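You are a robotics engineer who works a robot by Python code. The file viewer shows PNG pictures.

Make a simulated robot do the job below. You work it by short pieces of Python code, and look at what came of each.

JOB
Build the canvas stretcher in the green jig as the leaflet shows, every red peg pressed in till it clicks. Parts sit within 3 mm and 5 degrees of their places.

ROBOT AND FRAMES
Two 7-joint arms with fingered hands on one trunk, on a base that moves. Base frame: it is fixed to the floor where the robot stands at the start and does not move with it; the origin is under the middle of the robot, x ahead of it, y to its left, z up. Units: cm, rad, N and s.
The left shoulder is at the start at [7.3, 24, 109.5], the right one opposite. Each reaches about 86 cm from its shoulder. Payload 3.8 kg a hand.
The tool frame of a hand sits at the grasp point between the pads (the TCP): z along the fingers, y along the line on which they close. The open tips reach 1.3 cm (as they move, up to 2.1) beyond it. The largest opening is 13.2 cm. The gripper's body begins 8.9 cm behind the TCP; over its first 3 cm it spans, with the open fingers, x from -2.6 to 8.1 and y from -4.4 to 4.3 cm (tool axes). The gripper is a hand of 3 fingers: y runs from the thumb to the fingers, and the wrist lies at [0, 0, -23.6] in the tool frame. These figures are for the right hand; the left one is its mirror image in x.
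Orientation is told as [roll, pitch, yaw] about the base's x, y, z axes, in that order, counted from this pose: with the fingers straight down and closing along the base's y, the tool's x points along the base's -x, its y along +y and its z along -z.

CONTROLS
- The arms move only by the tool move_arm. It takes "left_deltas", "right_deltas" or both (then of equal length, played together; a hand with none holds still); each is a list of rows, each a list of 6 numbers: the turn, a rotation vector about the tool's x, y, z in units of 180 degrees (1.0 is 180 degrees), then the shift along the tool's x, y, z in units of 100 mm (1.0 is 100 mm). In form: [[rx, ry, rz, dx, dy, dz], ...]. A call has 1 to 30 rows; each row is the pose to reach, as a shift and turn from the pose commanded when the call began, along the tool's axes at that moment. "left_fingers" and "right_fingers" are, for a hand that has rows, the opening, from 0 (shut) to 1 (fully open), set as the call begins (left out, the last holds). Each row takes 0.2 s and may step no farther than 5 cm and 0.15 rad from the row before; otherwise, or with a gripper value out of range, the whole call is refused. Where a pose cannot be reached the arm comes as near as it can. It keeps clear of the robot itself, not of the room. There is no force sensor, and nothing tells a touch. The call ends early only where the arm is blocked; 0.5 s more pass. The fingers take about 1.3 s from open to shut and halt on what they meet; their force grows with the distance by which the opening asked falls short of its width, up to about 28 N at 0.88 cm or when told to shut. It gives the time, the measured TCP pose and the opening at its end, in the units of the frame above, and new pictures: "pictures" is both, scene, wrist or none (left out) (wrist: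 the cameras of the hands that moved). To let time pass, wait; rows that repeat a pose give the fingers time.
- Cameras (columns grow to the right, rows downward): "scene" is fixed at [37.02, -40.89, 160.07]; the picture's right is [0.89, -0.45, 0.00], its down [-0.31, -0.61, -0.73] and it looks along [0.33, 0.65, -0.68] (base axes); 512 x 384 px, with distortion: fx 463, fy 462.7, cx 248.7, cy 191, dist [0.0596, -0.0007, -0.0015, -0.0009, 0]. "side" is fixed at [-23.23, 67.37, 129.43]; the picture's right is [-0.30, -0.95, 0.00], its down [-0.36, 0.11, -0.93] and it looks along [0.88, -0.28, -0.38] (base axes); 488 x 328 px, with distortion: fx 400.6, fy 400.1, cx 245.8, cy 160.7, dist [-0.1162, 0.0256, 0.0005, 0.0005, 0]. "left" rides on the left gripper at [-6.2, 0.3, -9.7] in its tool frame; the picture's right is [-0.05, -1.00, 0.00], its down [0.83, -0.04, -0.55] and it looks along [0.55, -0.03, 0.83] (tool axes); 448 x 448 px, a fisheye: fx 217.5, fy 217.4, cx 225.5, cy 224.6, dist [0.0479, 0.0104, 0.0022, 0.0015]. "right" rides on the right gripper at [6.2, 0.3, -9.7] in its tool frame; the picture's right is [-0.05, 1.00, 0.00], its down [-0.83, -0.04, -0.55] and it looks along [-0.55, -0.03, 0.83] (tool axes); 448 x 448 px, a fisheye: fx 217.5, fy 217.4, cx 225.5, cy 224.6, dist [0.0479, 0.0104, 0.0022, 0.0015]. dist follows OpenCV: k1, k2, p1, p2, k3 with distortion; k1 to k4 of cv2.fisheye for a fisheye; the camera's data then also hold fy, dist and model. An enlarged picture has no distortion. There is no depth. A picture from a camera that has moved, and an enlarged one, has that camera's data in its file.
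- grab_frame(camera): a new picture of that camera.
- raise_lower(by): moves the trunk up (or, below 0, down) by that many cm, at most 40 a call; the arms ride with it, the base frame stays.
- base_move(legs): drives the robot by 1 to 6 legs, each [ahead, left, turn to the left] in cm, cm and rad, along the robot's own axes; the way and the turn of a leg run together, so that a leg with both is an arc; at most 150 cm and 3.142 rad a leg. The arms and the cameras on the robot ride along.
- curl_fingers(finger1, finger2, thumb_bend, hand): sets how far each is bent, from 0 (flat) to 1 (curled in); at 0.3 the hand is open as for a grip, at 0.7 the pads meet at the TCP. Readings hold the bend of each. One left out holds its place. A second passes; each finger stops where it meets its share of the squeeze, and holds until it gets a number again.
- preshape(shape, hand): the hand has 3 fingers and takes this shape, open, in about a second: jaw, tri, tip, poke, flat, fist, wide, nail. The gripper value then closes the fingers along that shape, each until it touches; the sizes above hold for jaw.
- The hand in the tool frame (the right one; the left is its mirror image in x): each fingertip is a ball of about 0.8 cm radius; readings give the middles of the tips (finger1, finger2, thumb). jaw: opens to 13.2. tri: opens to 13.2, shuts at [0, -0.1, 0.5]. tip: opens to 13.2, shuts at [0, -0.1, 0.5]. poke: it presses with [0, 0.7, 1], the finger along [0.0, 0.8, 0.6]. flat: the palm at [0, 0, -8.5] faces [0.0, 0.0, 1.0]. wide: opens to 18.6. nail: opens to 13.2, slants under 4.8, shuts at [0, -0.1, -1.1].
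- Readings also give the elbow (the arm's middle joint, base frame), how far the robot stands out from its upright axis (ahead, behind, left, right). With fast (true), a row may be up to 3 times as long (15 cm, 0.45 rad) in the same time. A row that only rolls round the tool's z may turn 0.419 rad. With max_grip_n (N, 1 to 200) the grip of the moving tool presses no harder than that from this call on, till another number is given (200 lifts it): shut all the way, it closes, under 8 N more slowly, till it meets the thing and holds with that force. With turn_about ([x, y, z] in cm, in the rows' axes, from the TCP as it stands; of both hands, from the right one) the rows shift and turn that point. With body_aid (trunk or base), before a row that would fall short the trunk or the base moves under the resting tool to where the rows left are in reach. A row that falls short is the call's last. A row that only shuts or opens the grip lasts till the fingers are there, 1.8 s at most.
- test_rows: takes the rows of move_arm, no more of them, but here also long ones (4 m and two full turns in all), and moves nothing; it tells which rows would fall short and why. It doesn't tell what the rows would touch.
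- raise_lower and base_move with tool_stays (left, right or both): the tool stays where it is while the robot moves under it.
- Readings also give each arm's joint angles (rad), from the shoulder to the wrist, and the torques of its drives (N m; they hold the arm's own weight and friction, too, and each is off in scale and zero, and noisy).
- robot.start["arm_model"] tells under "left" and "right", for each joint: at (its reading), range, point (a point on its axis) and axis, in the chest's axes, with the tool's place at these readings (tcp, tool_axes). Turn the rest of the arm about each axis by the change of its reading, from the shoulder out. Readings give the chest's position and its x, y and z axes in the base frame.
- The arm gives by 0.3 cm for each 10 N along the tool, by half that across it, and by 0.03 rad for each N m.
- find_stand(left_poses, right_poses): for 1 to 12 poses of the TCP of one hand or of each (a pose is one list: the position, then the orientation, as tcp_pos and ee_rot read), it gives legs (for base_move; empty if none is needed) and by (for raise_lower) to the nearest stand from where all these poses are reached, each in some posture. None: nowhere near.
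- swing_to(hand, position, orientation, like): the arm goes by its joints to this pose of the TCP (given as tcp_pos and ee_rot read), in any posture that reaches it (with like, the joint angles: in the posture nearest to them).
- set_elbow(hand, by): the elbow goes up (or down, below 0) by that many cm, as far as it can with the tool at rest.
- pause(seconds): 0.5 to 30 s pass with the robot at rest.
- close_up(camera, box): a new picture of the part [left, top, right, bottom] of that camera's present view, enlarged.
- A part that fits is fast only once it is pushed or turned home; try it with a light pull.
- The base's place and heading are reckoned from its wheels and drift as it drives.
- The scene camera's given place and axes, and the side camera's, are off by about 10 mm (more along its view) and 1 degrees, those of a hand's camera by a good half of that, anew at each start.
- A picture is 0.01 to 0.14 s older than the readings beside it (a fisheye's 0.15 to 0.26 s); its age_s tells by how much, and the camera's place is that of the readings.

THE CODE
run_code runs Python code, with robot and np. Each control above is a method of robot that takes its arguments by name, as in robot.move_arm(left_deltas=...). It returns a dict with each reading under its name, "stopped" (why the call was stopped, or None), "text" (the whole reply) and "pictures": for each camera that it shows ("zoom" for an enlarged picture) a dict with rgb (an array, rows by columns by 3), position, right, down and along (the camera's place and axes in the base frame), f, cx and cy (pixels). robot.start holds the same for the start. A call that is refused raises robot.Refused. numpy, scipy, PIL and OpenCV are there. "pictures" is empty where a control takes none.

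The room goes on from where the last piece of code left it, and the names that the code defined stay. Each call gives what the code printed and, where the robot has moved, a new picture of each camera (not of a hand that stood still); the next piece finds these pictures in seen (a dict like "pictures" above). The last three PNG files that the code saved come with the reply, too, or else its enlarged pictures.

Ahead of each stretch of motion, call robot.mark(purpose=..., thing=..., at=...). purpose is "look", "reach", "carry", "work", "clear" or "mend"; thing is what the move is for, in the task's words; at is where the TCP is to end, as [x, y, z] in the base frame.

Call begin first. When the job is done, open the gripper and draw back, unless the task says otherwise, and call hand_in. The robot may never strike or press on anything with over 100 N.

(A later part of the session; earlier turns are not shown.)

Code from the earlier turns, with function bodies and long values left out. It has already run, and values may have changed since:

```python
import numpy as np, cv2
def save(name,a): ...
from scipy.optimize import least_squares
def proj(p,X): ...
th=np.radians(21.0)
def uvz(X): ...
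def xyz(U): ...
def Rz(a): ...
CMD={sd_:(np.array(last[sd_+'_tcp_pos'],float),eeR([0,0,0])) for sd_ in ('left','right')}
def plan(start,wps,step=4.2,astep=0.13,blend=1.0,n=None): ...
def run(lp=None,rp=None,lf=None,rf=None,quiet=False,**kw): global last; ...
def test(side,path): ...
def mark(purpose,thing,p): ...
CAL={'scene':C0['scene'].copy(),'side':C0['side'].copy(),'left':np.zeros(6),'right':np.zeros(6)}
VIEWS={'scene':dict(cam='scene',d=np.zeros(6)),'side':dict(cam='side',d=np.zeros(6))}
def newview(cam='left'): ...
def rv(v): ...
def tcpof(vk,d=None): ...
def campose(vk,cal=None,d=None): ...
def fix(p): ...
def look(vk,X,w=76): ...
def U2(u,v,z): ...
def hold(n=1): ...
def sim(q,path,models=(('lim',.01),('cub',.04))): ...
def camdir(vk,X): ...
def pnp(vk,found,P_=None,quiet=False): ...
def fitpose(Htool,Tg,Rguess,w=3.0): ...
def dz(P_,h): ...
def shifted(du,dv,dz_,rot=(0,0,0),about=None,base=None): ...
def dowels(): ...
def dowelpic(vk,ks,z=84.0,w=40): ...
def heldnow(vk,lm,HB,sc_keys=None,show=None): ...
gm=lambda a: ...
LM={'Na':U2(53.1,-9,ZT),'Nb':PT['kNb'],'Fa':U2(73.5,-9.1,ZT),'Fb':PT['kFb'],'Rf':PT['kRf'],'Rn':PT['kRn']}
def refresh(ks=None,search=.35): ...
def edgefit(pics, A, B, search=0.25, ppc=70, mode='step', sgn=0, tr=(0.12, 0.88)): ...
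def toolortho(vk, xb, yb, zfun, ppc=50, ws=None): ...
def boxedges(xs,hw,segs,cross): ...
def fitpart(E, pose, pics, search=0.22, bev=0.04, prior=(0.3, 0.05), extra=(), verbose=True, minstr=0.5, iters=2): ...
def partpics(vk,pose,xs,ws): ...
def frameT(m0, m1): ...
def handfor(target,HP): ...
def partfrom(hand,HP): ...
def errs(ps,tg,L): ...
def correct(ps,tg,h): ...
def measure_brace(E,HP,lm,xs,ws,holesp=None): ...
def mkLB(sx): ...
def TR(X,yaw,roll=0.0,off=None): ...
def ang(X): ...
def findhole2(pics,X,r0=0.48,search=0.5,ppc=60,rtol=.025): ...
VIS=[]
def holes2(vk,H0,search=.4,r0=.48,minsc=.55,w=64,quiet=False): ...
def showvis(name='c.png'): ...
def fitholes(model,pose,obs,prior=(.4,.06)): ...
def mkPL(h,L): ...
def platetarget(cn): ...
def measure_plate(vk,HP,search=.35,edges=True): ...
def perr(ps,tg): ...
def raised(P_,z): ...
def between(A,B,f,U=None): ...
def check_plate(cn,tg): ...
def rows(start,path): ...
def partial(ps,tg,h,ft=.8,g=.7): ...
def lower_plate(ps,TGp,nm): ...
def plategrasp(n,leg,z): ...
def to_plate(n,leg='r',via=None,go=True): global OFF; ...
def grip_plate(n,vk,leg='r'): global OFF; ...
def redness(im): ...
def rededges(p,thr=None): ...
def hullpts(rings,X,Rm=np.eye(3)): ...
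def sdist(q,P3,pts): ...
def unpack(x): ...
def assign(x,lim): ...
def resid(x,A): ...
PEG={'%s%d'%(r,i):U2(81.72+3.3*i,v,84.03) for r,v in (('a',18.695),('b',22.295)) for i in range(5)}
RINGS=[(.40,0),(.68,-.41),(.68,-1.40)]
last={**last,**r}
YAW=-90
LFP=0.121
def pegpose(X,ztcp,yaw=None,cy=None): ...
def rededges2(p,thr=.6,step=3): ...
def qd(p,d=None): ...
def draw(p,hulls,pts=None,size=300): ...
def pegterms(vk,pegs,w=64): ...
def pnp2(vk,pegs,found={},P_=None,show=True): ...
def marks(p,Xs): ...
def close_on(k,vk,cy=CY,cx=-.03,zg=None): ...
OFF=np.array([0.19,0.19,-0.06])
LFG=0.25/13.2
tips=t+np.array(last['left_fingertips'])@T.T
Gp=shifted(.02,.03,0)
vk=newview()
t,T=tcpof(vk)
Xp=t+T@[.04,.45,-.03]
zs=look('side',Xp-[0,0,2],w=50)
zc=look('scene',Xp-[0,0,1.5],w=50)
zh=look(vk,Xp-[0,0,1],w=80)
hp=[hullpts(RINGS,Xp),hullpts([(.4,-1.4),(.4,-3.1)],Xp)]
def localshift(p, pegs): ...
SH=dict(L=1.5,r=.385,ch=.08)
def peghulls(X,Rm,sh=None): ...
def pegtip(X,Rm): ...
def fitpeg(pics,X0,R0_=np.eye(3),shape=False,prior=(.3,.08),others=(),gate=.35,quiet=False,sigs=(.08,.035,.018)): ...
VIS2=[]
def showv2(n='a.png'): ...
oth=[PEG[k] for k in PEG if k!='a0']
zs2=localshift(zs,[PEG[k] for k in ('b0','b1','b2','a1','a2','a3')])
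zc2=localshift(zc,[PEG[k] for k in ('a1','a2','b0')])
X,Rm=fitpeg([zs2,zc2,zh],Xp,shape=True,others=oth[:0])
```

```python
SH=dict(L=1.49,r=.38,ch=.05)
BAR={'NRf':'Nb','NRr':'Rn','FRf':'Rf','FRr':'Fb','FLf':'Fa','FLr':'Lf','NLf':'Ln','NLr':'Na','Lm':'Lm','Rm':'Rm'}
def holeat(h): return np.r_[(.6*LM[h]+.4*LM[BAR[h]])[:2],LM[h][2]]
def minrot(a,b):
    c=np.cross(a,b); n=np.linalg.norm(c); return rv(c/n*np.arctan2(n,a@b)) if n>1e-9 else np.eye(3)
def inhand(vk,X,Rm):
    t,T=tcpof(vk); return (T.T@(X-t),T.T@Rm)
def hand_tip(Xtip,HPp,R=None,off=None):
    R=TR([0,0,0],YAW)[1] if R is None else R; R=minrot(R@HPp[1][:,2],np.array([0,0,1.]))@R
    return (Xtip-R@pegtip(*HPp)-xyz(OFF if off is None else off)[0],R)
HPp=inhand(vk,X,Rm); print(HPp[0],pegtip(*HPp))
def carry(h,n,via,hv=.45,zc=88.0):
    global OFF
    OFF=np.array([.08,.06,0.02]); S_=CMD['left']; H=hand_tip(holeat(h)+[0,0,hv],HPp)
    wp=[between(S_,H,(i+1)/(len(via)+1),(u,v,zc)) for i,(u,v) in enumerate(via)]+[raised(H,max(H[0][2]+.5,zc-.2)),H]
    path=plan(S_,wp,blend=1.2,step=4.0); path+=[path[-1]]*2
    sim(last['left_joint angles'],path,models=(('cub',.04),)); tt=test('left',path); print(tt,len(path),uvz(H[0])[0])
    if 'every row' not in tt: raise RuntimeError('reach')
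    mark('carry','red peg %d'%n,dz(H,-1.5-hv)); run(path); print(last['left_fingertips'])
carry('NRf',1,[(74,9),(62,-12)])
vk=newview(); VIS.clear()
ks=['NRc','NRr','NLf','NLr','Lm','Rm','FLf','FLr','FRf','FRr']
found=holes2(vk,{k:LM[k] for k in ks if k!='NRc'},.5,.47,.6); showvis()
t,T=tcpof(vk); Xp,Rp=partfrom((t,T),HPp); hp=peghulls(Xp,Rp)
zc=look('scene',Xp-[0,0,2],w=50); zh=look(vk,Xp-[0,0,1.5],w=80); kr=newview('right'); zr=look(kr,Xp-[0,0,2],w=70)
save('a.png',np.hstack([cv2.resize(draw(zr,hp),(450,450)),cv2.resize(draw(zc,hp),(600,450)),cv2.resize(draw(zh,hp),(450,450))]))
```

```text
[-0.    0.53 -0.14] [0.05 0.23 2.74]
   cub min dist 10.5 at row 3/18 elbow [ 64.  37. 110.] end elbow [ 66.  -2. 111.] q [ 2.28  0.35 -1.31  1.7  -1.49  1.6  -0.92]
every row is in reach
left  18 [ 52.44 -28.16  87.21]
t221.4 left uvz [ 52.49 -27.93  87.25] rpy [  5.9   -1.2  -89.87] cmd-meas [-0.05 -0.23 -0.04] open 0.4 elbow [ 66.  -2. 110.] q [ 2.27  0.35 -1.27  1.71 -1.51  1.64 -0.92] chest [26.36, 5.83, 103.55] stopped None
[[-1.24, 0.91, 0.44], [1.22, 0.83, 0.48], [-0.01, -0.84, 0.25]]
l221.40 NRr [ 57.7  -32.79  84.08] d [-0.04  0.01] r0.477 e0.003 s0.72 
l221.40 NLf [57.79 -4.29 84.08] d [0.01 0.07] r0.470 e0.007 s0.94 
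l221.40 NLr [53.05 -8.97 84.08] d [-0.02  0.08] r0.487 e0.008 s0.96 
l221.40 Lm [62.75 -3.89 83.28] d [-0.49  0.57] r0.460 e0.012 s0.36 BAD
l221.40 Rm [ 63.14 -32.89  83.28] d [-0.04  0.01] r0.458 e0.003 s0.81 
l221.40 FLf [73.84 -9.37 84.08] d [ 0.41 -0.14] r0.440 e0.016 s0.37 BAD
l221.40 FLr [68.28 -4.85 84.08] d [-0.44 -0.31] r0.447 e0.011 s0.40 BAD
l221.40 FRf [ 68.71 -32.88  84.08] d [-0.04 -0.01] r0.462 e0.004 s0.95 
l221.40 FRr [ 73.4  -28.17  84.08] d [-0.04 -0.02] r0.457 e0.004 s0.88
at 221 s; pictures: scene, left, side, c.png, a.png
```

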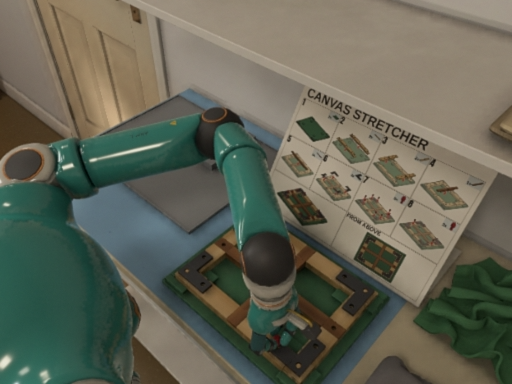

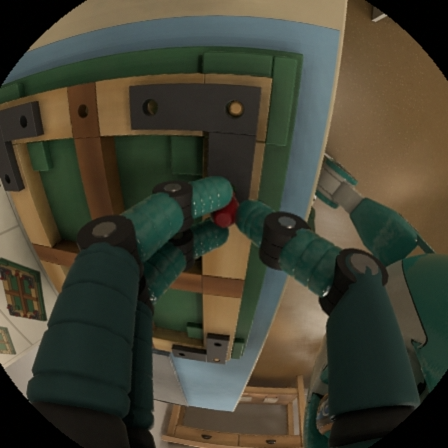

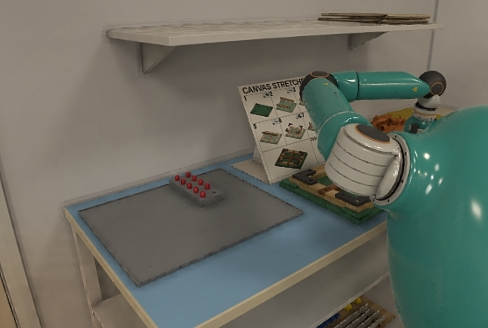

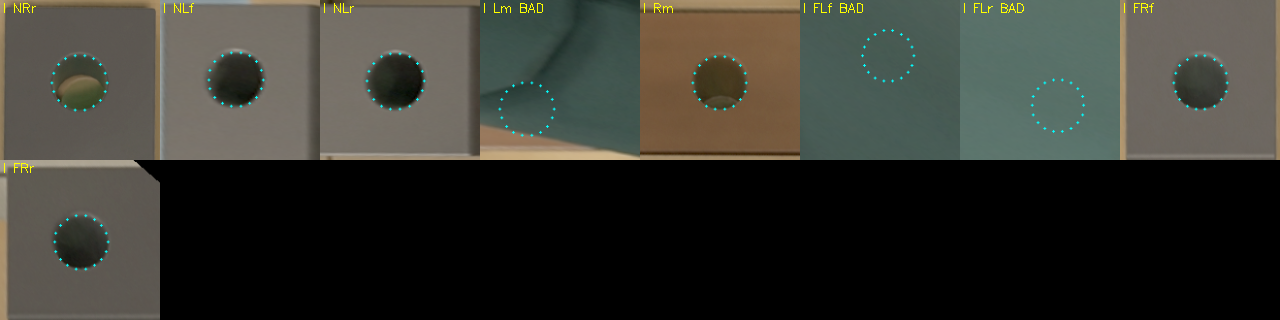

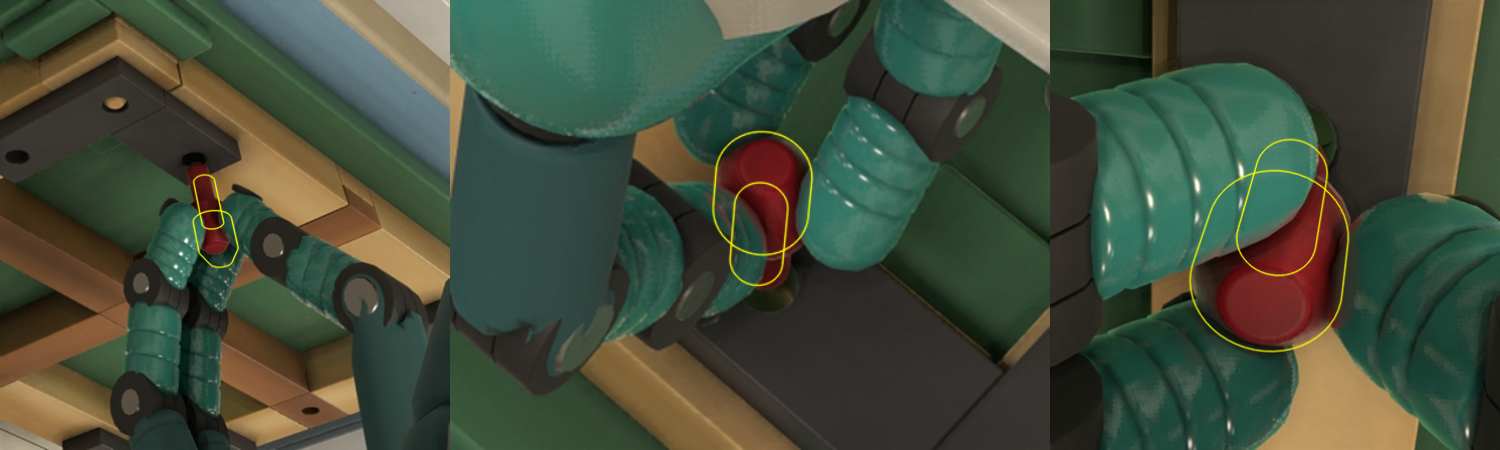

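```python
pnp(vk,found,LM)
print(VIEWS[kr]['tcp'][0], [ (k,V['d'].round(3)) for k,V in VIEWS.items() if V['cam']=='right'], CAL.get('right'))
def pnpr(kr,found,pr=(.02,1.0),quiet=False):
    V=VIEWS[kr]; ks=list(found); d=np.array([camdir(kr,found[k]) for k in ks]); X=np.array([LM[k] for k in ks]); x0=V['d'].copy()
    def f(x):
        o,R=campose(kr,None,x); return np.r_[(np.cross((X-o)@R,d)/.015).ravel(),(x[:3]-x0[:3])/pr[0],(x[3:]-x0[3:])/pr[1]]
    so=least_squares(f,x0,loss='soft_l1',f_scale=2); V['d']=so.x; res=np.linalg.norm(so.fun[:3*len(ks)].reshape(-1,3),axis=1)*.015
    if not quiet: print('pnp',kr,dict(zip(ks,res.round(3).tolist())),so.x.round(3))
VIS.clear()
fr=holes2(kr,{k:LM[k] for k in ['NRr','Rm','FRf','FRr','Lm','FLr','FLf','NLf','NLr']},.7,.47,.6,w=76); showvis()
```

```text
pnp l221.40 res {'NRr': 0.0, 'NLf': 0.007, 'NLr': 0.007, 'Rm': 0.004, 'FRf': 0.002, 'FRr': 0.003} 
   true [ 52.53 -27.94  87.22] true-cmd [0.09 0.21 0.02] rot [-0.14  0.06  0.27]
[ 55.75 -39.26  95.83] [('r55.10', array([0., 0., 0., 0., 0., 0.])), ('r221.40', array([0., 0., 0., 0., 0., 0.]))] [ 0. -0. -0.  0. -0. -0.]
r221.40 NRr [ 57.42 -33.24  84.08] d [-0.33 -0.44] r0.455 e0.005 s0.98 
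r221.40 Rm [ 62.82 -33.32  83.28] d [-0.37 -0.42] r0.449 e0.006 s0.99 
r221.40 FRf [ 68.31 -33.29  84.08] d [-0.43 -0.41] r0.452 e0.008 s0.99 
r221.40 FRr [ 73.03 -28.61  84.08] d [-0.4  -0.45] r0.448 e0.007 s0.91 
r221.40 Lm [63.2  -4.83 83.28] d [-0.04 -0.37] r0.448 e0.004 s0.92 
r221.40 FLr [69.27 -5.28 84.08] d [ 0.56 -0.74] r0.514 e0.007 s0.38 BAD
r221.40 FLf [73.3  -9.6  84.08] d [-0.13 -0.37] r0.448 e0.004 s0.85 
r221.40 NLf [57.74 -4.02 84.08] d [-0.04  0.34] r0.477 e0.009 s0.29 BAD
r221.40 NLr [53.83 -9.3  84.08] d [ 0.76 -0.26] r0.430 e0.009 s0.30 BAD
at 221 s; pictures: c.png
```

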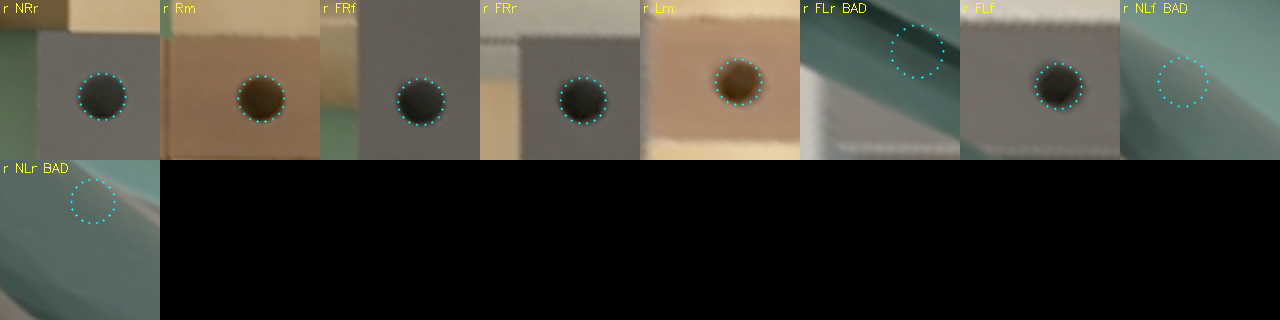

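```python
pnpr(kr,fr); VIS.clear()
fr.update(holes2(kr,{k:LM[k] for k in ['NRf','NRc']},.3,.47,.4,w=76)) if False else None
f2=holes2(kr,{k:LM[k] for k in ['NRf','NRc']},.3,.47,.4,w=76)
t,T=tcpof(vk); Xp,Rp=partfrom((t,T),HPp)
zr=look(kr,Xp-[0,0,2],w=76)
X,Rm=fitpeg([zr,zc,zh],Xp,Rp,prior=(.15,.04)); showv2()
print('tip-hole',uvz(pegtip(X,Rm)-holeat('NRf'))[0]); H2=inhand(vk,X,Rm); print(H2[0],pegtip(*H2))
```

```text
pnp r221.40 {'NRr': 0.001, 'Rm': 0.002, 'FRf': 0.012, 'FRr': 0.012, 'Lm': 0.002, 'FLf': 0.005} [-0.01  0.    0.    0.06  0.05  0.55]
r221.40 NRf [ 53.09 -28.05  84.08] d [0.02 0.02] r0.479 e0.005 s0.87 
r221.40 NRc [ 53.03 -32.78  84.08] d [ 0.   -0.01] r0.470 e0.005 s0.71 
peg top [ 53.06 -27.97  87.31] tip [ 53.07 -28.    84.42] lean(u,v) deg [-0.1  0.5] +- [0.01 0.02 0.02] [0.6 0.4] n [31, 45, 157] 
tip-hole [0.03 0.09 0.35]
[-0.04  0.54 -0.03] [-0.    0.24  2.84]
at 221 s; pictures: a.png
```

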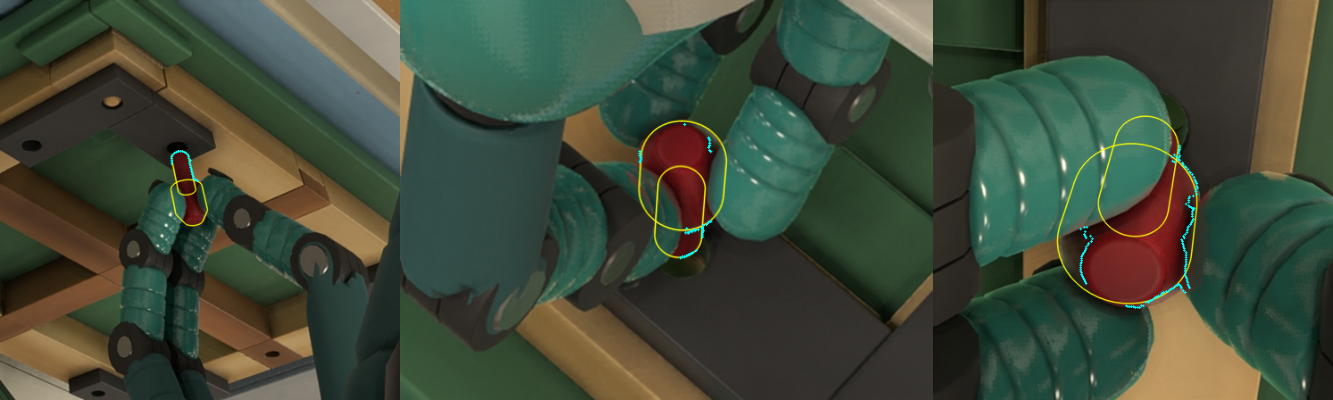

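```python
def measure_peg(h,HPp,ks=None,kR=None,prior=(.15,.04),others=()):
    global last
    vk=newview(); VIS.clear(); free=[k for k in ['NRf','NRr','NLf','NLr','Lm','Rm','FLf','FLr','FRf','FRr'] if k not in DONE and k!=h]+['NRc','FRc','NLc','FLc']
    fl=holes2(vk,{k:LM[k] for k in (ks or free)},.45,.47,.66,quiet=True); pnp(vk,fl,LM)
    kr=newview('right'); VIEWS[kr]['d']=DR.copy()
    fr=holes2(kr,{k:LM[k] for k in (kR or free)},.45,.47,.66,w=76,quiet=True); pnpr(kr,fr,pr=(.003,.15))
    t,T=tcpof(vk); Xp,Rp=partfrom((t,T),HPp)
    pics=[look(kr,Xp-[0,0,1.5],w=76),look('scene',Xp-[0,0,1.5],w=60),look(vk,Xp-[0,0,1.2],w=80)]
    X,Rm=fitpeg(pics,Xp,Rp,prior=prior,others=others); showv2(); H2=inhand(vk,X,Rm)
    print('tip-hole',uvz(pegtip(X,Rm)-holeat(h))[0],'above home %.2f'%(X[2]-1.4-LM[h][2]),'in hand',H2[0],pegtip(*H2)); return X,Rm,H2
DONE=[]; DR=VIEWS[kr]['d'].copy(); HPp=H2
A_=shifted(-.02,-.07,0)
mark('work','red peg 1 into its hole',dz(A_,-1.85))
run([dz(A_,-.05),dz(A_,-.15),dz(A_,-.35),dz(A_,-.6),dz(A_,-.9)]); print(last['left_fingertips'])
X,Rm,H2=measure_peg('NRf',HPp)
```

```text
t222.7 left uvz [ 52.39 -28.1   86.57] rpy [  5.79  -1.38 -89.98] cmd-meas [ 0.03 -0.13 -0.26] open 0.42 elbow [ 66.  -2. 109.] q [ 2.25  0.34 -1.28  1.71 -1.52  1.63 -0.92] chest [26.35, 5.84, 103.56] stopped None
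[[-1.24, 0.91, 0.44], [1.22, 0.83, 0.48], [-0.01, -0.84, 0.25]]
pnp l222.70 res {'NRr': 0.025, 'NLf': 0.012, 'NLr': 0.012, 'Rm': 0.023, 'FRf': 0.017, 'FRr': 0.014, 'NRc': 0.073, 'NLc': 0.006} 
   true [ 52.49 -28.09  86.59] true-cmd [0.07 0.14 0.28] rot [-0.19  0.15  0.22]
pnp r222.70 {'NRr': 0.002, 'Lm': 0.002, 'Rm': 0.024, 'FLf': 0.001, 'FRf': 0.002, 'FRr': 0.01, 'NRc': 0.015} [-0.01  0.    0.    0.03  0.01  0.64]
peg top [ 53.   -28.13  86.65] tip [ 53.02 -28.06  83.76] lean(u,v) deg [-0.4 -1.4] +- [0.02 0.03 0.04] [0.8 0.6] n [34, 25, 168] 
tip-hole [-0.02  0.04 -0.32] above home 1.17 in hand [-0.04  0.51 -0.01] [0.09 0.23 2.86]
at 223 s; pictures: scene, left, side, a.png
```

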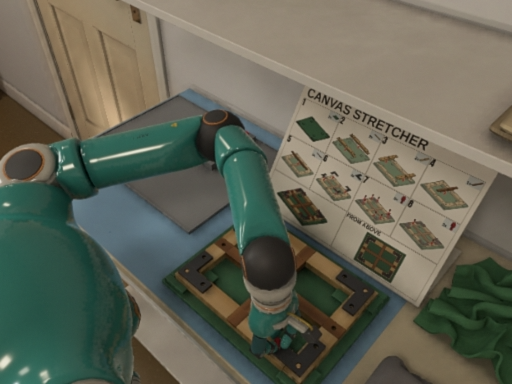

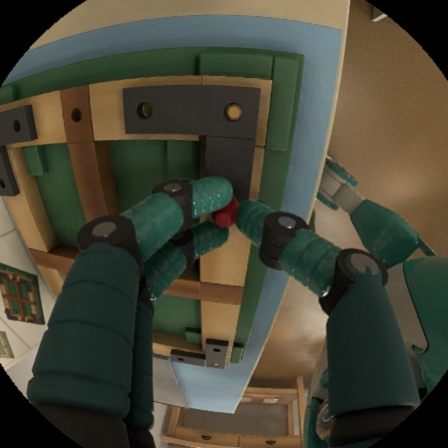

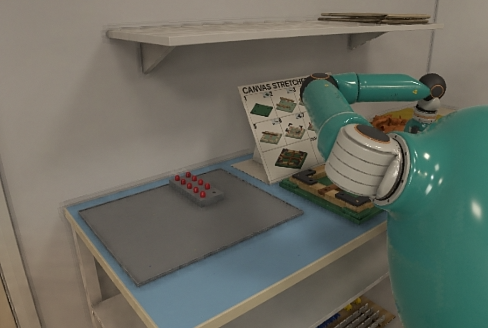

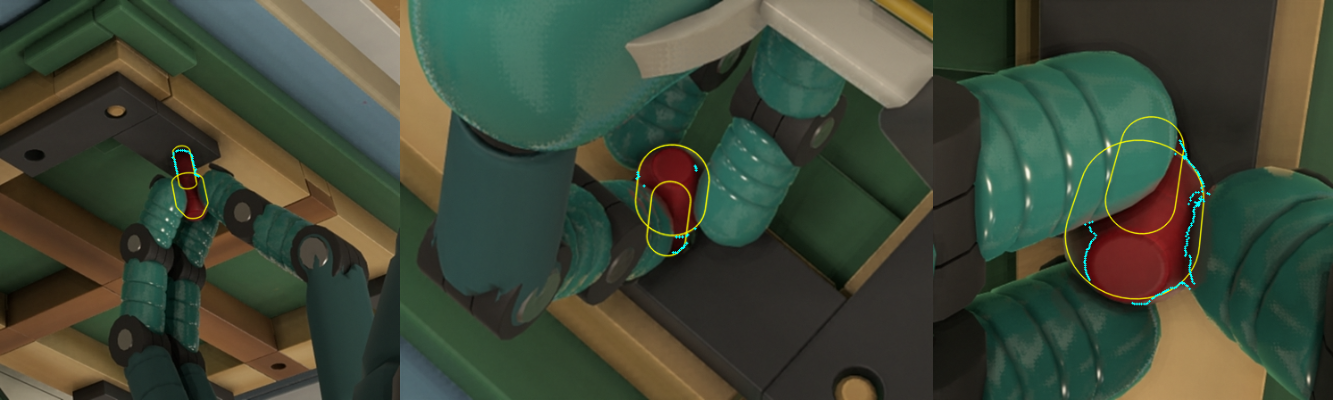

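```python
A_=shifted(.02,.02,0)
run([dz(A_,-h) for h in (.3,.6,.9,1.15,1.35,1.5,1.5)]); print(last['left_fingertips'],last['left_joint torques'])
X,Rm,H2=measure_peg('NRf',HPp,prior=(.3,.04))
```

```text
t224.2 left uvz [ 52.34 -28.06  85.45] rpy [  6.13  -1.49 -89.87] cmd-meas [ 0.1  -0.15 -0.64] open 0.52 elbow [ 66.  -2. 109.] q [ 2.24  0.34 -1.3   1.72 -1.54  1.61 -0.91] chest [26.41, 5.8, 103.64] stopped None
[[-1.27, 0.8, 0.57], [1.15, 0.77, 0.35], [0.05, -0.81, 0.19]] [9.19, 3.3, 2.57, 0.51, 0.08, -0.01, 0.0]
pnp l224.20 res {'NRr': 0.024, 'NLf': 0.015, 'NLr': 0.01, 'Rm': 0.029, 'FRf': 0.027, 'NRc': 0.063, 'NLc': 0.002} 
   true [ 52.44 -28.09  85.44] true-cmd [-0.01  0.12  0.64] rot [-0.38 -0.12  0.24]
pnp r224.20 {'NRr': 0.014, 'Lm': 0.003, 'Rm': 0.03, 'FLf': 0.003, 'FRf': 0.005, 'FRr': 0.009, 'NRc': 0.008} [-0.01  0.    0.    0.01  0.03  0.65]
peg top [ 53.08 -27.81  85.48] tip [ 53.12 -27.89  82.59] lean(u,v) deg [-0.9  1.5] +- [0.02 0.04 0.04] [1.7 1.1] n [5, 15, 125] 
tip-hole [ 0.09  0.21 -1.49] above home 0.00 in hand [0.28 0.64 0.02] [0.27 0.38 2.9 ]
at 224 s; pictures: scene, left, side, a.png
```

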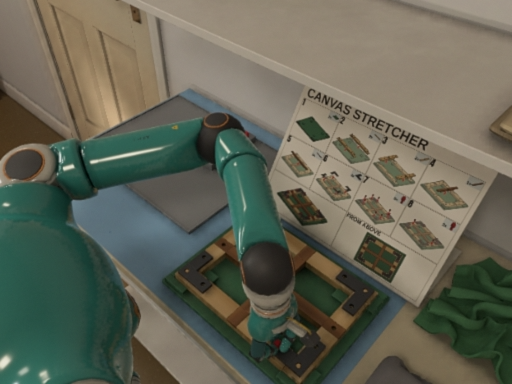

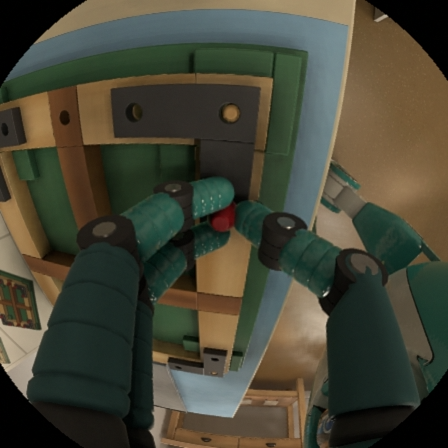

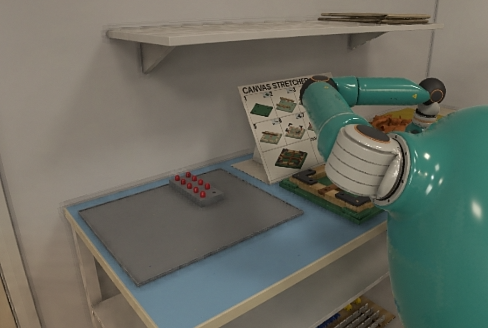

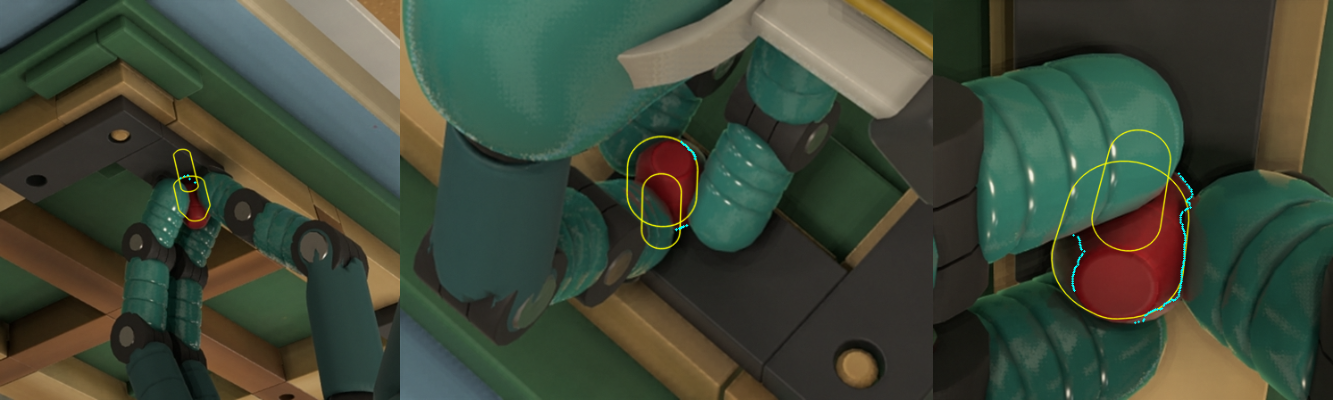

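```python
def over(h,z,cy,cx=0.,roll=0.,off=None):
    G_=TR(np.r_[holeat(h)[:2],z],YAW,roll,off); return (G_[0]-G_[1]@[cx,cy,0],G_[1])
OFF=np.array([.08,.15,.03]); S_=CMD['left']; U_=over('NRf',87.5,0.0)
mark('work','red peg 1 (press home)',over('NRf',86.4,-.2))
run([dz(S_,.3),dz(S_,1.1),between(S_,U_,.5,tuple(uvz(S_[0])[0]+[.1,0,2.0])),between(S_,U_,.9),U_],lf=LFP); print(last['left_fingertips'])
def peg_height(h,z0=None,cams=('right','scene','left'),name='a.png'):
    free=[k for k in ['NRf','NRr','NLf','NLr','Lm','Rm','FLf','FLr','FRf','FRr'] if k not in DONE and k!=h]; pics=[]
    X0=holeat(h)+[0,0,1.4+(z0 or 0)]; VIS.clear()
    if 'right' in cams:
        kr=newview('right'); VIEWS[kr]['d']=DR.copy(); fr=holes2(kr,{k:LM[k] for k in free+['NRc','FRc','NLc','FLc']},.45,.47,.66,w=76,quiet=True)
        if fr: pnpr(kr,fr,pr=(.003,.15))
        pics.append(look(kr,X0-[0,0,.7],w=76))
    if 'scene' in cams: pics.append(look('scene',X0-[0,0,.7],w=60))
    if 'left' in cams:
        vk=newview(); fl=holes2(vk,{k:LM[k] for k in free+['NRc','FRc','NLc','FLc']},.45,.47,.66,quiet=True)
        if fl: pnp(vk,fl,LM)
        pics.append(look(vk,X0-[0,0,.7],w=76))
    global SH
    keep=SH; SH=dict(L=.06,r=.38,ch=.01)
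    try: X,Rm=fitpeg(pics,X0,prior=(.3,.02))
    finally: SH=keep
    showv2(name); print(h,'off the hole',uvz(X-holeat(h))[0,:2],'above home %.2f'%(X[2]-1.4-LM[h][2])); return X
X=peg_height('NRf',.35)
```

```text
t225.6 left uvz [ 52.89 -28.12  87.6 ] rpy [  0.    -0.11 -89.98] cmd-meas [ 0.07 -0.13 -0.13] open 1.63 elbow [ 66.  -2. 109.] q [ 2.23  0.36 -1.24  1.64 -1.44  1.64 -1.  ] chest [26.45, 5.84, 103.57] stopped None
[[-1.2, 1.55, 0.48], [1.16, 1.52, 0.47], [0.05, -1.69, 0.37]]
pnp r225.60 {'NRr': 0.002, 'Lm': 0.006, 'Rm': 0.028, 'FLr': 0.004, 'FRf': 0.006, 'FRr': 0.006, 'NRc': 0.016} [-0.01  0.    0.   -0.05  0.05  0.6 ]
pnp l225.60 res {'NRr': 0.008, 'NLf': 0.025, 'NLr': 0.014, 'Lm': 0.035, 'Rm': 0.024, 'FRf': 0.002, 'NRc': 0.031, 'NLc': 0.013} 
   true [ 53.02 -28.08  87.52] true-cmd [0.06 0.17 0.05] rot [-0.17 -0.13  0.14]
peg top [ 53.   -28.13  85.96] tip [ 53.02 -28.11  84.5 ] lean(u,v) deg [-0.8 -0.9] +- [0.01 0.02 0.02] [0.8 0.7] n [38, 73, 225] 
NRf off the hole [-0.03 -0.03] above home 0.48
at 226 s; pictures: scene, left, side, a.png
```

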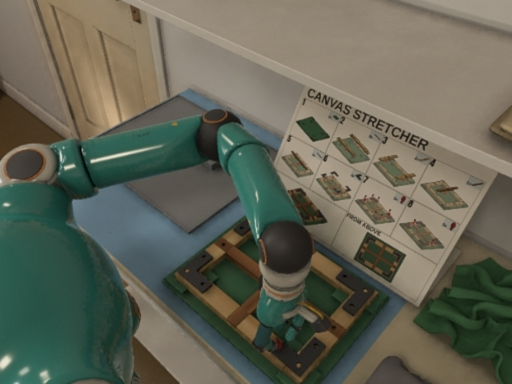

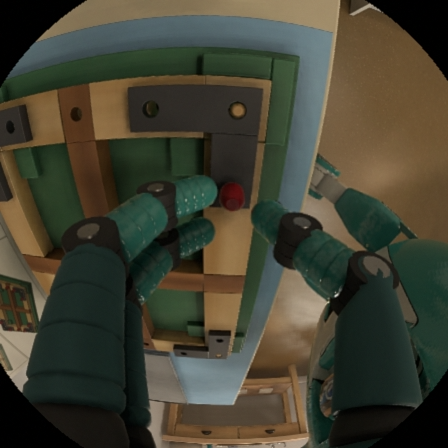

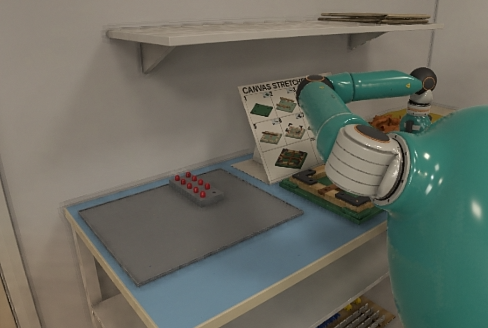

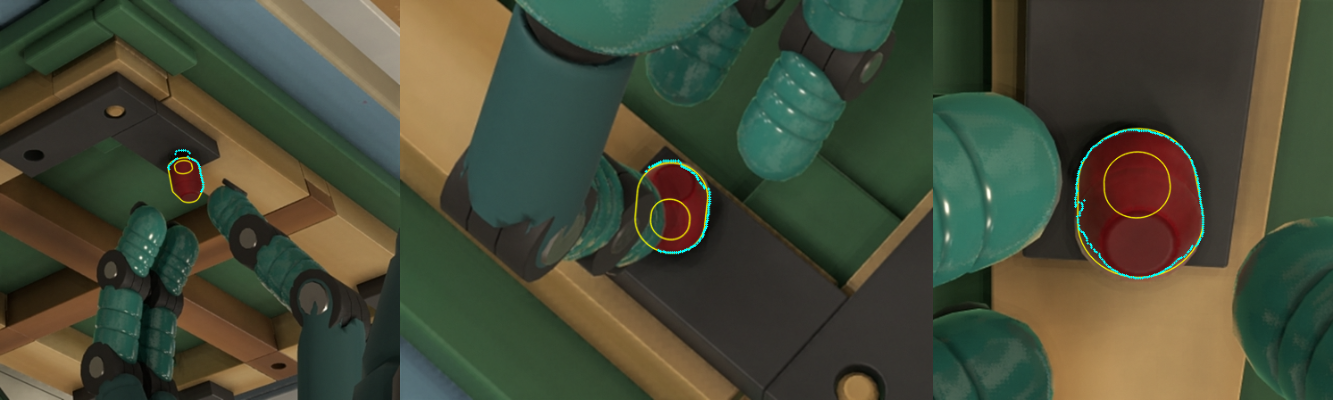

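```python
A_=shifted(.17,-.04,0)
run([A_,A_],lf=0,max_grip_n=28); print(last['left_fingertips'])
run([dz(A_,-h) for h in (.35,.7,1.0,1.3,1.6,1.8,1.8)]); print(last['left_fingertips'],last['left_joint torques'])
X=peg_height('NRf',.1)
```

```text
t226.5 left uvz [ 53.13 -28.21  87.54] rpy [  0.11  -0.11 -89.98] cmd-meas [-0.   -0.07 -0.07] open 0.0 elbow [ 66.  -2. 109.] q [ 2.23  0.36 -1.24  1.64 -1.44  1.64 -1.01] chest [26.45, 5.85, 103.57] stopped None
[[-1.16, 0.67, 0.54], [1.17, 0.68, 0.6], [-0.02, -0.85, 0.44]]
t228.0 left uvz [ 53.   -28.19  86.54] rpy [  0.17  -0.29 -89.93] cmd-meas [ 0.12 -0.1  -0.87] open 0.0 elbow [ 66.  -1. 108.] q [ 2.21  0.36 -1.25  1.64 -1.46  1.63 -1.  ] chest [26.31, 5.79, 103.58] stopped None
[[-1.24, 0.07, 0.24], [1.22, 0.08, 0.38], [0.0, 0.19, -0.08]] [9.24, 2.81, 1.93, -0.08, -0.58, -0.11, 0.02]
pnp r228.00 {'NRr': 0.005, 'Rm': 0.021, 'FLf': 0.006, 'FLr': 0.002, 'FRf': 0.013, 'FRr': 0.014, 'NRc': 0.015, 'FRc': 0.009} [-0.01  0.    0.   -0.23 -0.    0.55]
pnp l228.00 res {'NRr': 0.01, 'NLf': 0.014, 'NLr': 0.004, 'Rm': 0.028, 'FRf': 0.01, 'NRc': 0.036, 'NLc': 0.0} 
   true [ 53.   -28.17  86.46] true-cmd [-0.12  0.12  0.79] rot [-0.32 -0.15  0.08]
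peg top [ 53.13 -28.13  85.61] tip [ 53.12 -28.12  84.15] lean(u,v) deg [ 0.6 -0.3] +- [0.02 0.03 0.03] [1.1 1. ] n [42, 37, 0] 
NRf off the hole [ 0.1  -0.04] above home 0.13
at 228 s; pictures: scene, left, side, a.png
```

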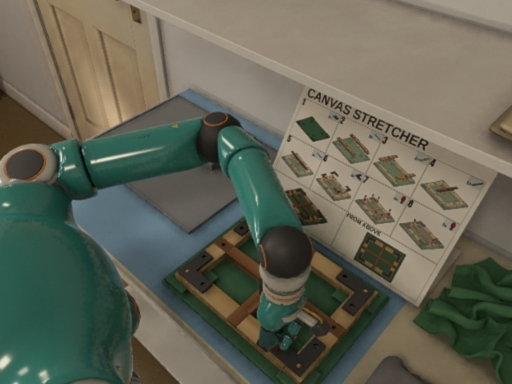

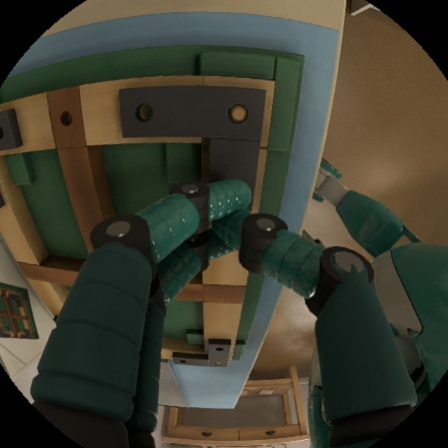

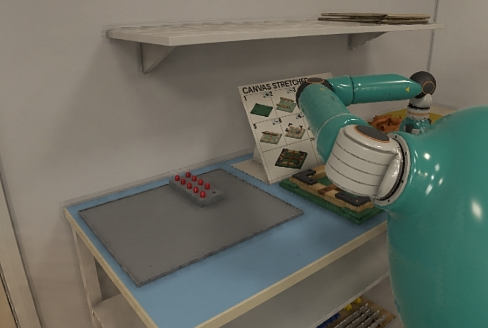

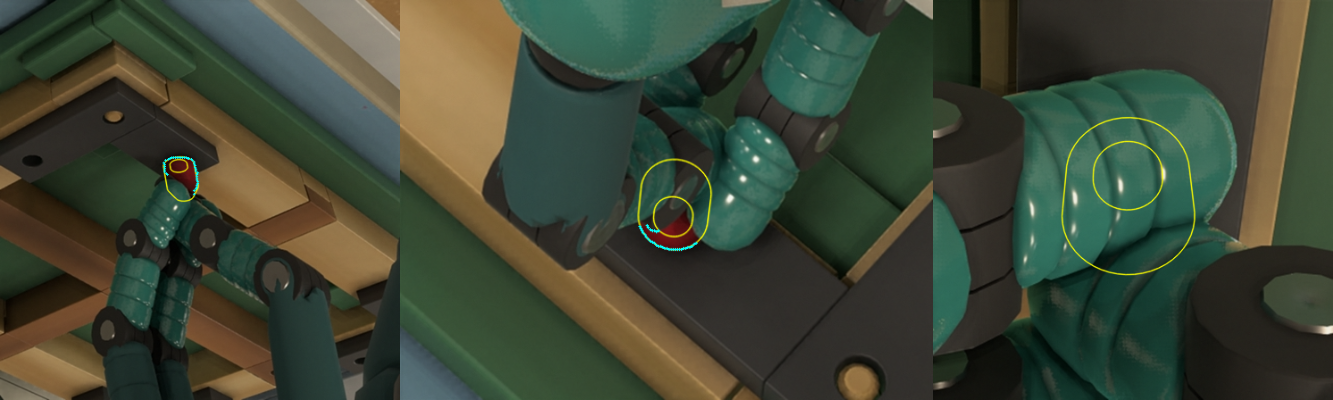

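```python
def zfit(p,Xh,show=True):
    e=rededges2(p,step=1); q=fix(p); X0=Xh+[0,0,1.4]; s=((X0-q['position'])@q['along'])/q['f']
    e=e[np.abs(sdist(q,hullpts(RINGS,X0+[0,0,.2]),e)*s)<.45]
    zs=np.arange(-.3,.75,.01); c=[np.log1p((sdist(q,hullpts(RINGS,X0+[0,0,z]),e)*s/.025)**2).mean() for z in zs]; z=zs[int(np.argmin(c))]
    if show:
        im=draw(p,[hullpts(RINGS,X0+[0,0,z])],e); u=proj(q,X0)[0]; w=int(1.6/s); x0=int(np.clip(u[0]-w,0,im.shape[1]-2*w)); y0=int(np.clip(proj(q,X0-[0,0,.7])[0][1]-w,0,im.shape[0]-2*w))
        VIS2.append(cv2.resize(im[max(y0,0):y0+2*w,max(x0,0):x0+2*w],(400,400),interpolation=cv2.INTER_CUBIC))
    return round(z,2),round(min(c),2),len(e)
kr=newview('right'); Xh=U2(53.01,-28.12,84.08)
print(zfit(look('scene',Xh+[0,0,.7],w=60),Xh),zfit(look(kr,Xh+[0,0,.7],w=76),Xh)); showv2()
VIS.clear(); f=holes2('scene',{k:LM[k] for k in ['NRc','NRr','Rm','FRf']},.3,.47,.5); f=holes2(kr,{k:LM[k] for k in ['NRc','NRr','Rm','FRf']},.3,.47,.5,w=76)
```

```text
(np.float64(0.32), np.float64(1.99), 83) (np.float64(0.2), np.float64(1.85), 84)
scene NRc [ 53.08 -32.83  84.08] d [ 0.05 -0.07] r0.480 e0.007 s0.76 
scene NRr [ 57.8  -32.85  84.08] d [ 0.06 -0.04] r0.473 e0.003 s0.89 
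scene Rm [ 63.24 -32.9   83.28] d [0.05 0.  ] r0.464 e0.003 s0.96 
scene FRf [ 68.79 -32.87  84.08] d [0.05 0.  ] r0.472 e0.003 s0.90 
r228.00 NRc [ 53.03 -32.78  84.08] d [-0.   -0.01] r0.470 e0.003 s0.72 
r228.00 NRr [ 57.75 -32.8   84.08] d [0. 0.] r0.461 e0.005 s0.98 
r228.00 Rm [ 63.19 -32.87  83.28] d [0.01 0.03] r0.457 e0.004 s0.97 
r228.00 FRf [ 68.75 -32.88  84.08] d [ 0.01 -0.01] r0.452 e0.006 s0.96
at 228 s; pictures: a.png
```

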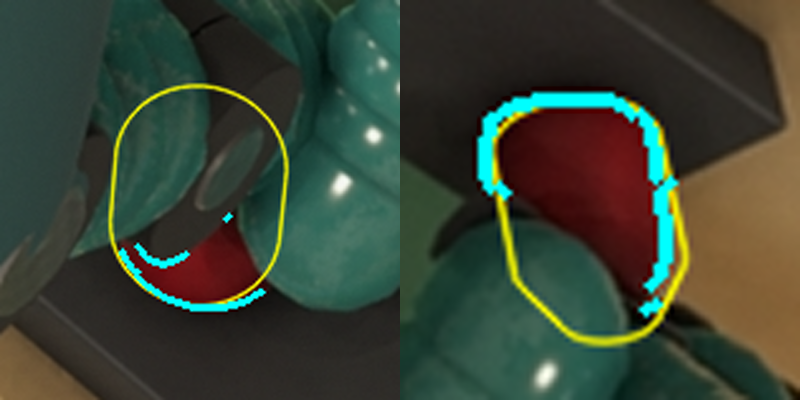

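```python
A_=shifted(-.1,0,0)
run([dz(A_,-h) for h in (.25,.5,.5)]); print(last['left_fingertips'],last['left_joint torques'])
def refresh2():
    VIS.clear(); ks=[k for k in ['NRf','NRr','NLf','NLr','Lm','Rm','FLf','FLr','FRf','FRr'] if k not in DONE]+['NRc','FRc','NLc','FLc']
    f=holes2('scene',{k:LM[k] for k in ks},.25,.47,.72,quiet=True); d={k:uvz(X-LM[k])[0,:2] for k,X in f.items()}
    print('moved',{k:v.round(2).tolist() for k,v in d.items()}); return f
f=refresh2()
kr=newview('right'); VIEWS[kr]['d']=DR.copy(); LMn={**LM,**f}
fr=holes2(kr,{k:LMn[k] for k in ['NRr','Rm','FRf','FRr','FLf','FLr','NRc'] if k in f},.45,.47,.66,w=76,quiet=True); LMo=dict(LM); LM.update(f); pnpr(kr,fr,pr=(.003,.15))
Xh=U2(53.07,-28.13,84.08)
print(zfit(look('scene',Xh+[0,0,.7],w=60),Xh),zfit(look(kr,Xh+[0,0,.7],w=76),Xh)); showv2()
```

```text
t229.0 left uvz [ 52.79 -28.26  86.48] rpy [  0.17  -0.34 -89.87] cmd-meas [ 0.23 -0.03 -1.31] open 0.0 elbow [ 66.  -1. 108.] q [ 2.21  0.36 -1.25  1.65 -1.47  1.62 -1.  ] chest [26.26, 5.8, 103.59] stopped None
[[-1.19, 0.05, 0.2], [1.22, 0.08, 0.38], [-0.04, 0.29, -0.17]] [6.57, 2.3, -0.84, -0.42, -0.93, -0.16, -0.03]
moved {'NRr': [0.04, -0.04], 'NLf': [0.02, 0.0], 'NLr': [0.0, -0.01], 'Lm': [-0.0, -0.0], 'Rm': [0.05, 0.0], 'FLr': [0.01, 0.0], 'FRf': [0.05, 0.0], 'FRr': [0.04, 0.01], 'NRc': [0.03, -0.07], 'FRc': [0.04, 0.01], 'NLc': [0.02, 0.0]}
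pnp r229.00 {'NRr': 0.005, 'Rm': 0.01, 'FRf': 0.01, 'FRr': 0.023, 'FLr': 0.007, 'NRc': 0.012} [-0.01  0.    0.   -0.14  0.06  0.47]
(np.float64(0.15), np.float64(1.55), 68) (np.float64(0.11), np.float64(1.94), 78)
at 229 s; pictures: scene, side, a.png
```

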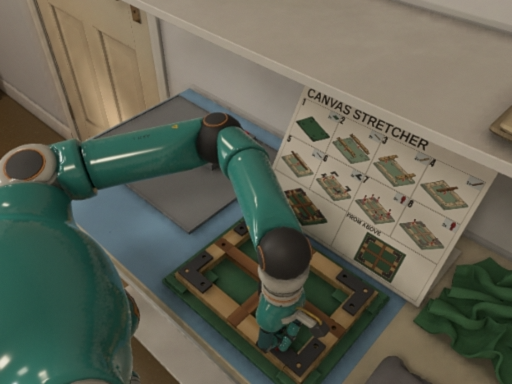

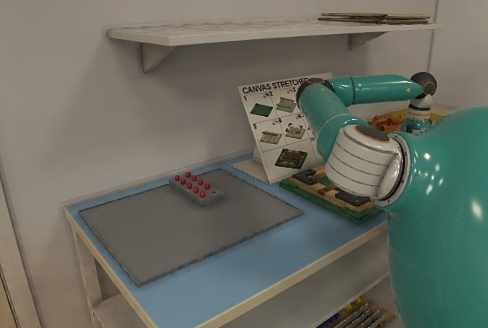

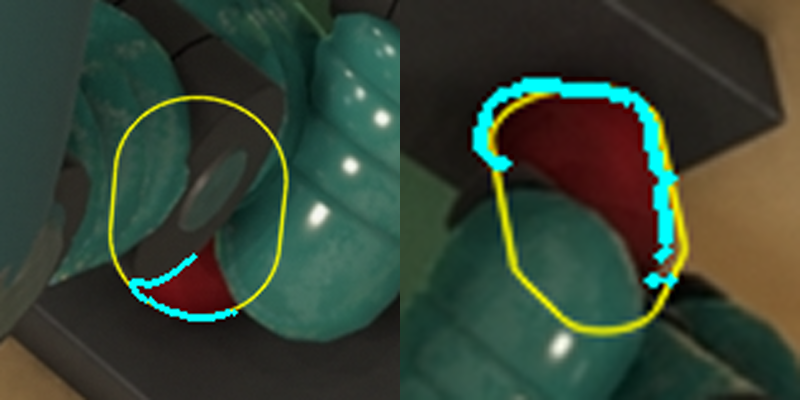

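```python
U_=over('NRf',87.3,0.2); S_=CMD['left']
run([dz(S_,.8),between(S_,U_,.8)],quiet=True)
run([U_,U_],lf=LFP,max_grip_n=6); print(last['left_fingertips'])
f=refresh2(); LM.update(f)
X=peg_height('NRf',.1)
kr=newview('right'); a=look(kr,X-[0,0,1],w=76); u=proj(fix(a),X-[0,0,1.2])[0].astype(int); save('b.png',cv2.resize(a['rgb'][u[1]-60:u[1]+60,u[0]-60:u[0]+60][::-1,::-1],(600,600),interpolation=cv2.INTER_CUBIC))
```

```text
t230.9 left uvz [ 52.79 -28.2   87.46] rpy [  0.23  -0.11 -89.98] cmd-meas [-0.04 -0.04 -0.19] open 1.29 elbow [ 66.  -2. 108.] q [ 2.23  0.36 -1.24  1.65 -1.45  1.64 -1.  ] chest [26.32, 5.78, 103.44] stopped None
[[-1.2, 1.53, 0.51], [1.16, 1.45, 0.44], [0.02, -1.58, 0.42]]
moved {'NRr': [-0.0, -0.0], 'NLf': [0.0, 0.0], 'NLr': [0.0, 0.0], 'Lm': [-0.0, 0.0], 'Rm': [0.0, -0.0], 'FLr': [0.0, 0.0], 'FRf': [0.0, -0.0], 'FRr': [0.0, -0.0], 'NRc': [-0.0, -0.0], 'FRc': [-0.0, 0.0], 'NLc': [0.0, 0.0]}
pnp r230.90 {'NRr': 0.003, 'Lm': 0.005, 'Rm': 0.01, 'FLf': 0.018, 'FLr': 0.013, 'FRf': 0.009, 'FRr': 0.011, 'NRc': 0.011, 'FRc': 0.007} [-0.01  0.    0.   -0.04 -0.04  0.48]
pnp l230.90 res {'NRr': 0.005, 'NLf': 0.005, 'NLr': 0.013, 'Rm': 0.006, 'FRf': 0.006, 'NRc': 0.004, 'NLc': 0.013} 
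   true [ 52.88 -28.11  87.39] true-cmd [0.13 0.13 0.12] rot [-0.12 -0.16  0.2 ]
peg top [ 53.13 -28.17  85.56] tip [ 53.11 -28.14  84.1 ] lean(u,v) deg [ 0.9 -1.3] +- [0.01 0.02 0.01] [0.8 0.7] n [42, 76, 143] 
NRf off the hole [ 0.09 -0.07] above home 0.08
at 231 s; pictures: scene, left, side, a.png, b.png
```

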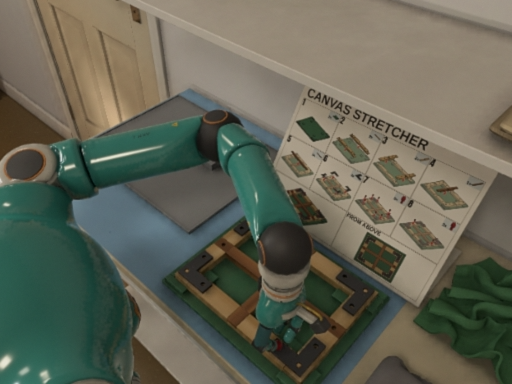

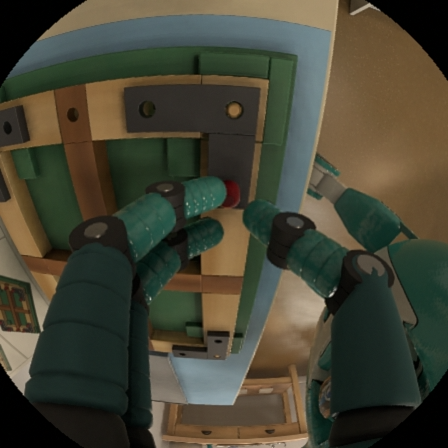

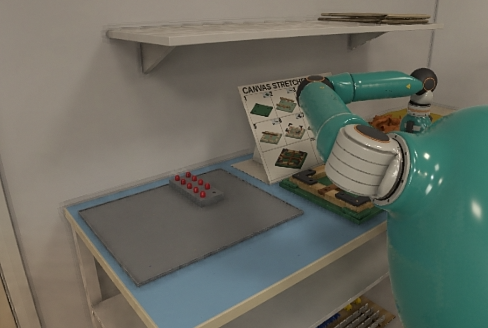

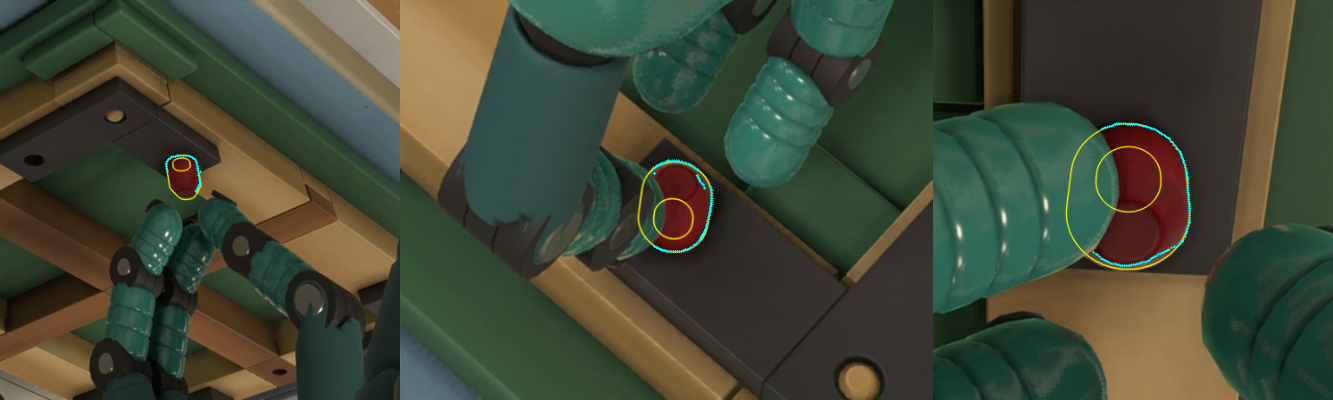

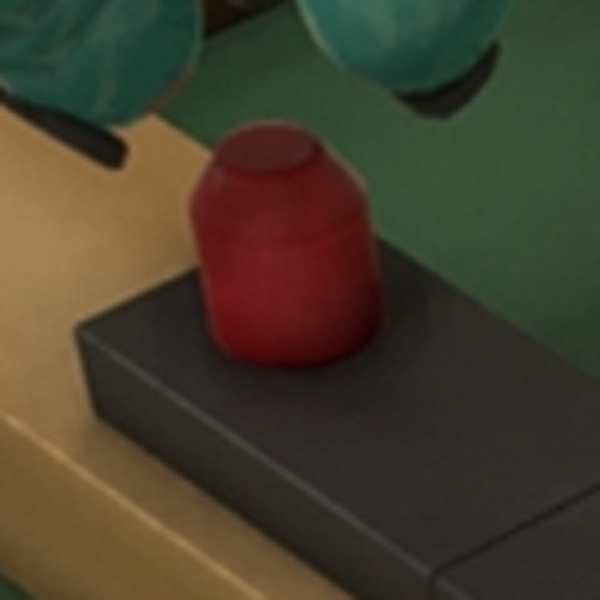

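```python
OFF=np.array([.1,.13,.2]); Xg=X.copy()
G_=TR(np.r_[Xg[:2],Xg[2]-.03],YAW,1.5); G_=(G_[0]-G_[1]@[0,.33,0],G_[1])
mark('work','red peg 1 (light pull)',G_)
run(plan(CMD['left'],[G_],n=4),quiet=True)
run(hold(3),lf=LFG,max_grip_n=6); print(last['left_fingertips'])
run([dz(G_,.3),dz(G_,.55),dz(G_,.65)]); print(last['left_fingertips'],last['left_joint torques'])
X=peg_height('NRf',.1)
```

```text
t233.3 left uvz [ 52.8  -28.11  85.52] rpy [  1.26  -0.23 -89.7 ] cmd-meas [-0.11 -0.19 -0.2 ] open 0.43 elbow [ 66.  -2. 108.] q [ 2.21  0.35 -1.27  1.66 -1.49  1.62 -0.98] chest [26.32, 5.78, 103.44] stopped None
[[-1.19, 0.92, 0.57], [1.18, 1.15, 0.45], [-0.02, -1.01, 0.41]]
t234.3 left uvz [ 52.6  -28.14  86.18] rpy [  1.26  -0.23 -89.7 ] cmd-meas [ 0.1  -0.16 -0.21] open 0.39 elbow [ 66.  -2. 108.] q [ 2.21  0.35 -1.26  1.66 -1.48  1.63 -0.98] chest [26.33, 5.78, 103.44] stopped None
[[-1.19, 0.92, 0.57], [1.18, 1.15, 0.45], [-0.02, -1.01, 0.41]] [14.66, 4.41, 7.26, -0.12, 0.11, -0.14, -0.05]
pnp r234.30 {'Lm': 0.015, 'Rm': 0.108, 'FLf': 0.021, 'FRf': 0.043, 'FRr': 0.049, 'FRc': 0.048} [-0.   -0.    0.   -0.14 -0.13  0.13]
pnp l234.30 res {'NRr': 0.032, 'Rm': 0.005, 'NRc': 0.027} 
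   true [ 52.77 -28.14  85.63] true-cmd [ 0.08  0.16 -0.34] rot [-0.09  0.2   0.13]
peg top [ 53.19 -28.16  85.73] tip [ 53.17 -28.16  84.27] lean(u,v) deg [0.8 0.3] +- [0.02 0.03 0.03] [1.1 1. ] n [11, 31, 183] 
NRf off the hole [ 0.15 -0.06] above home 0.25
at 234 s; pictures: scene, left, side, a.png
```

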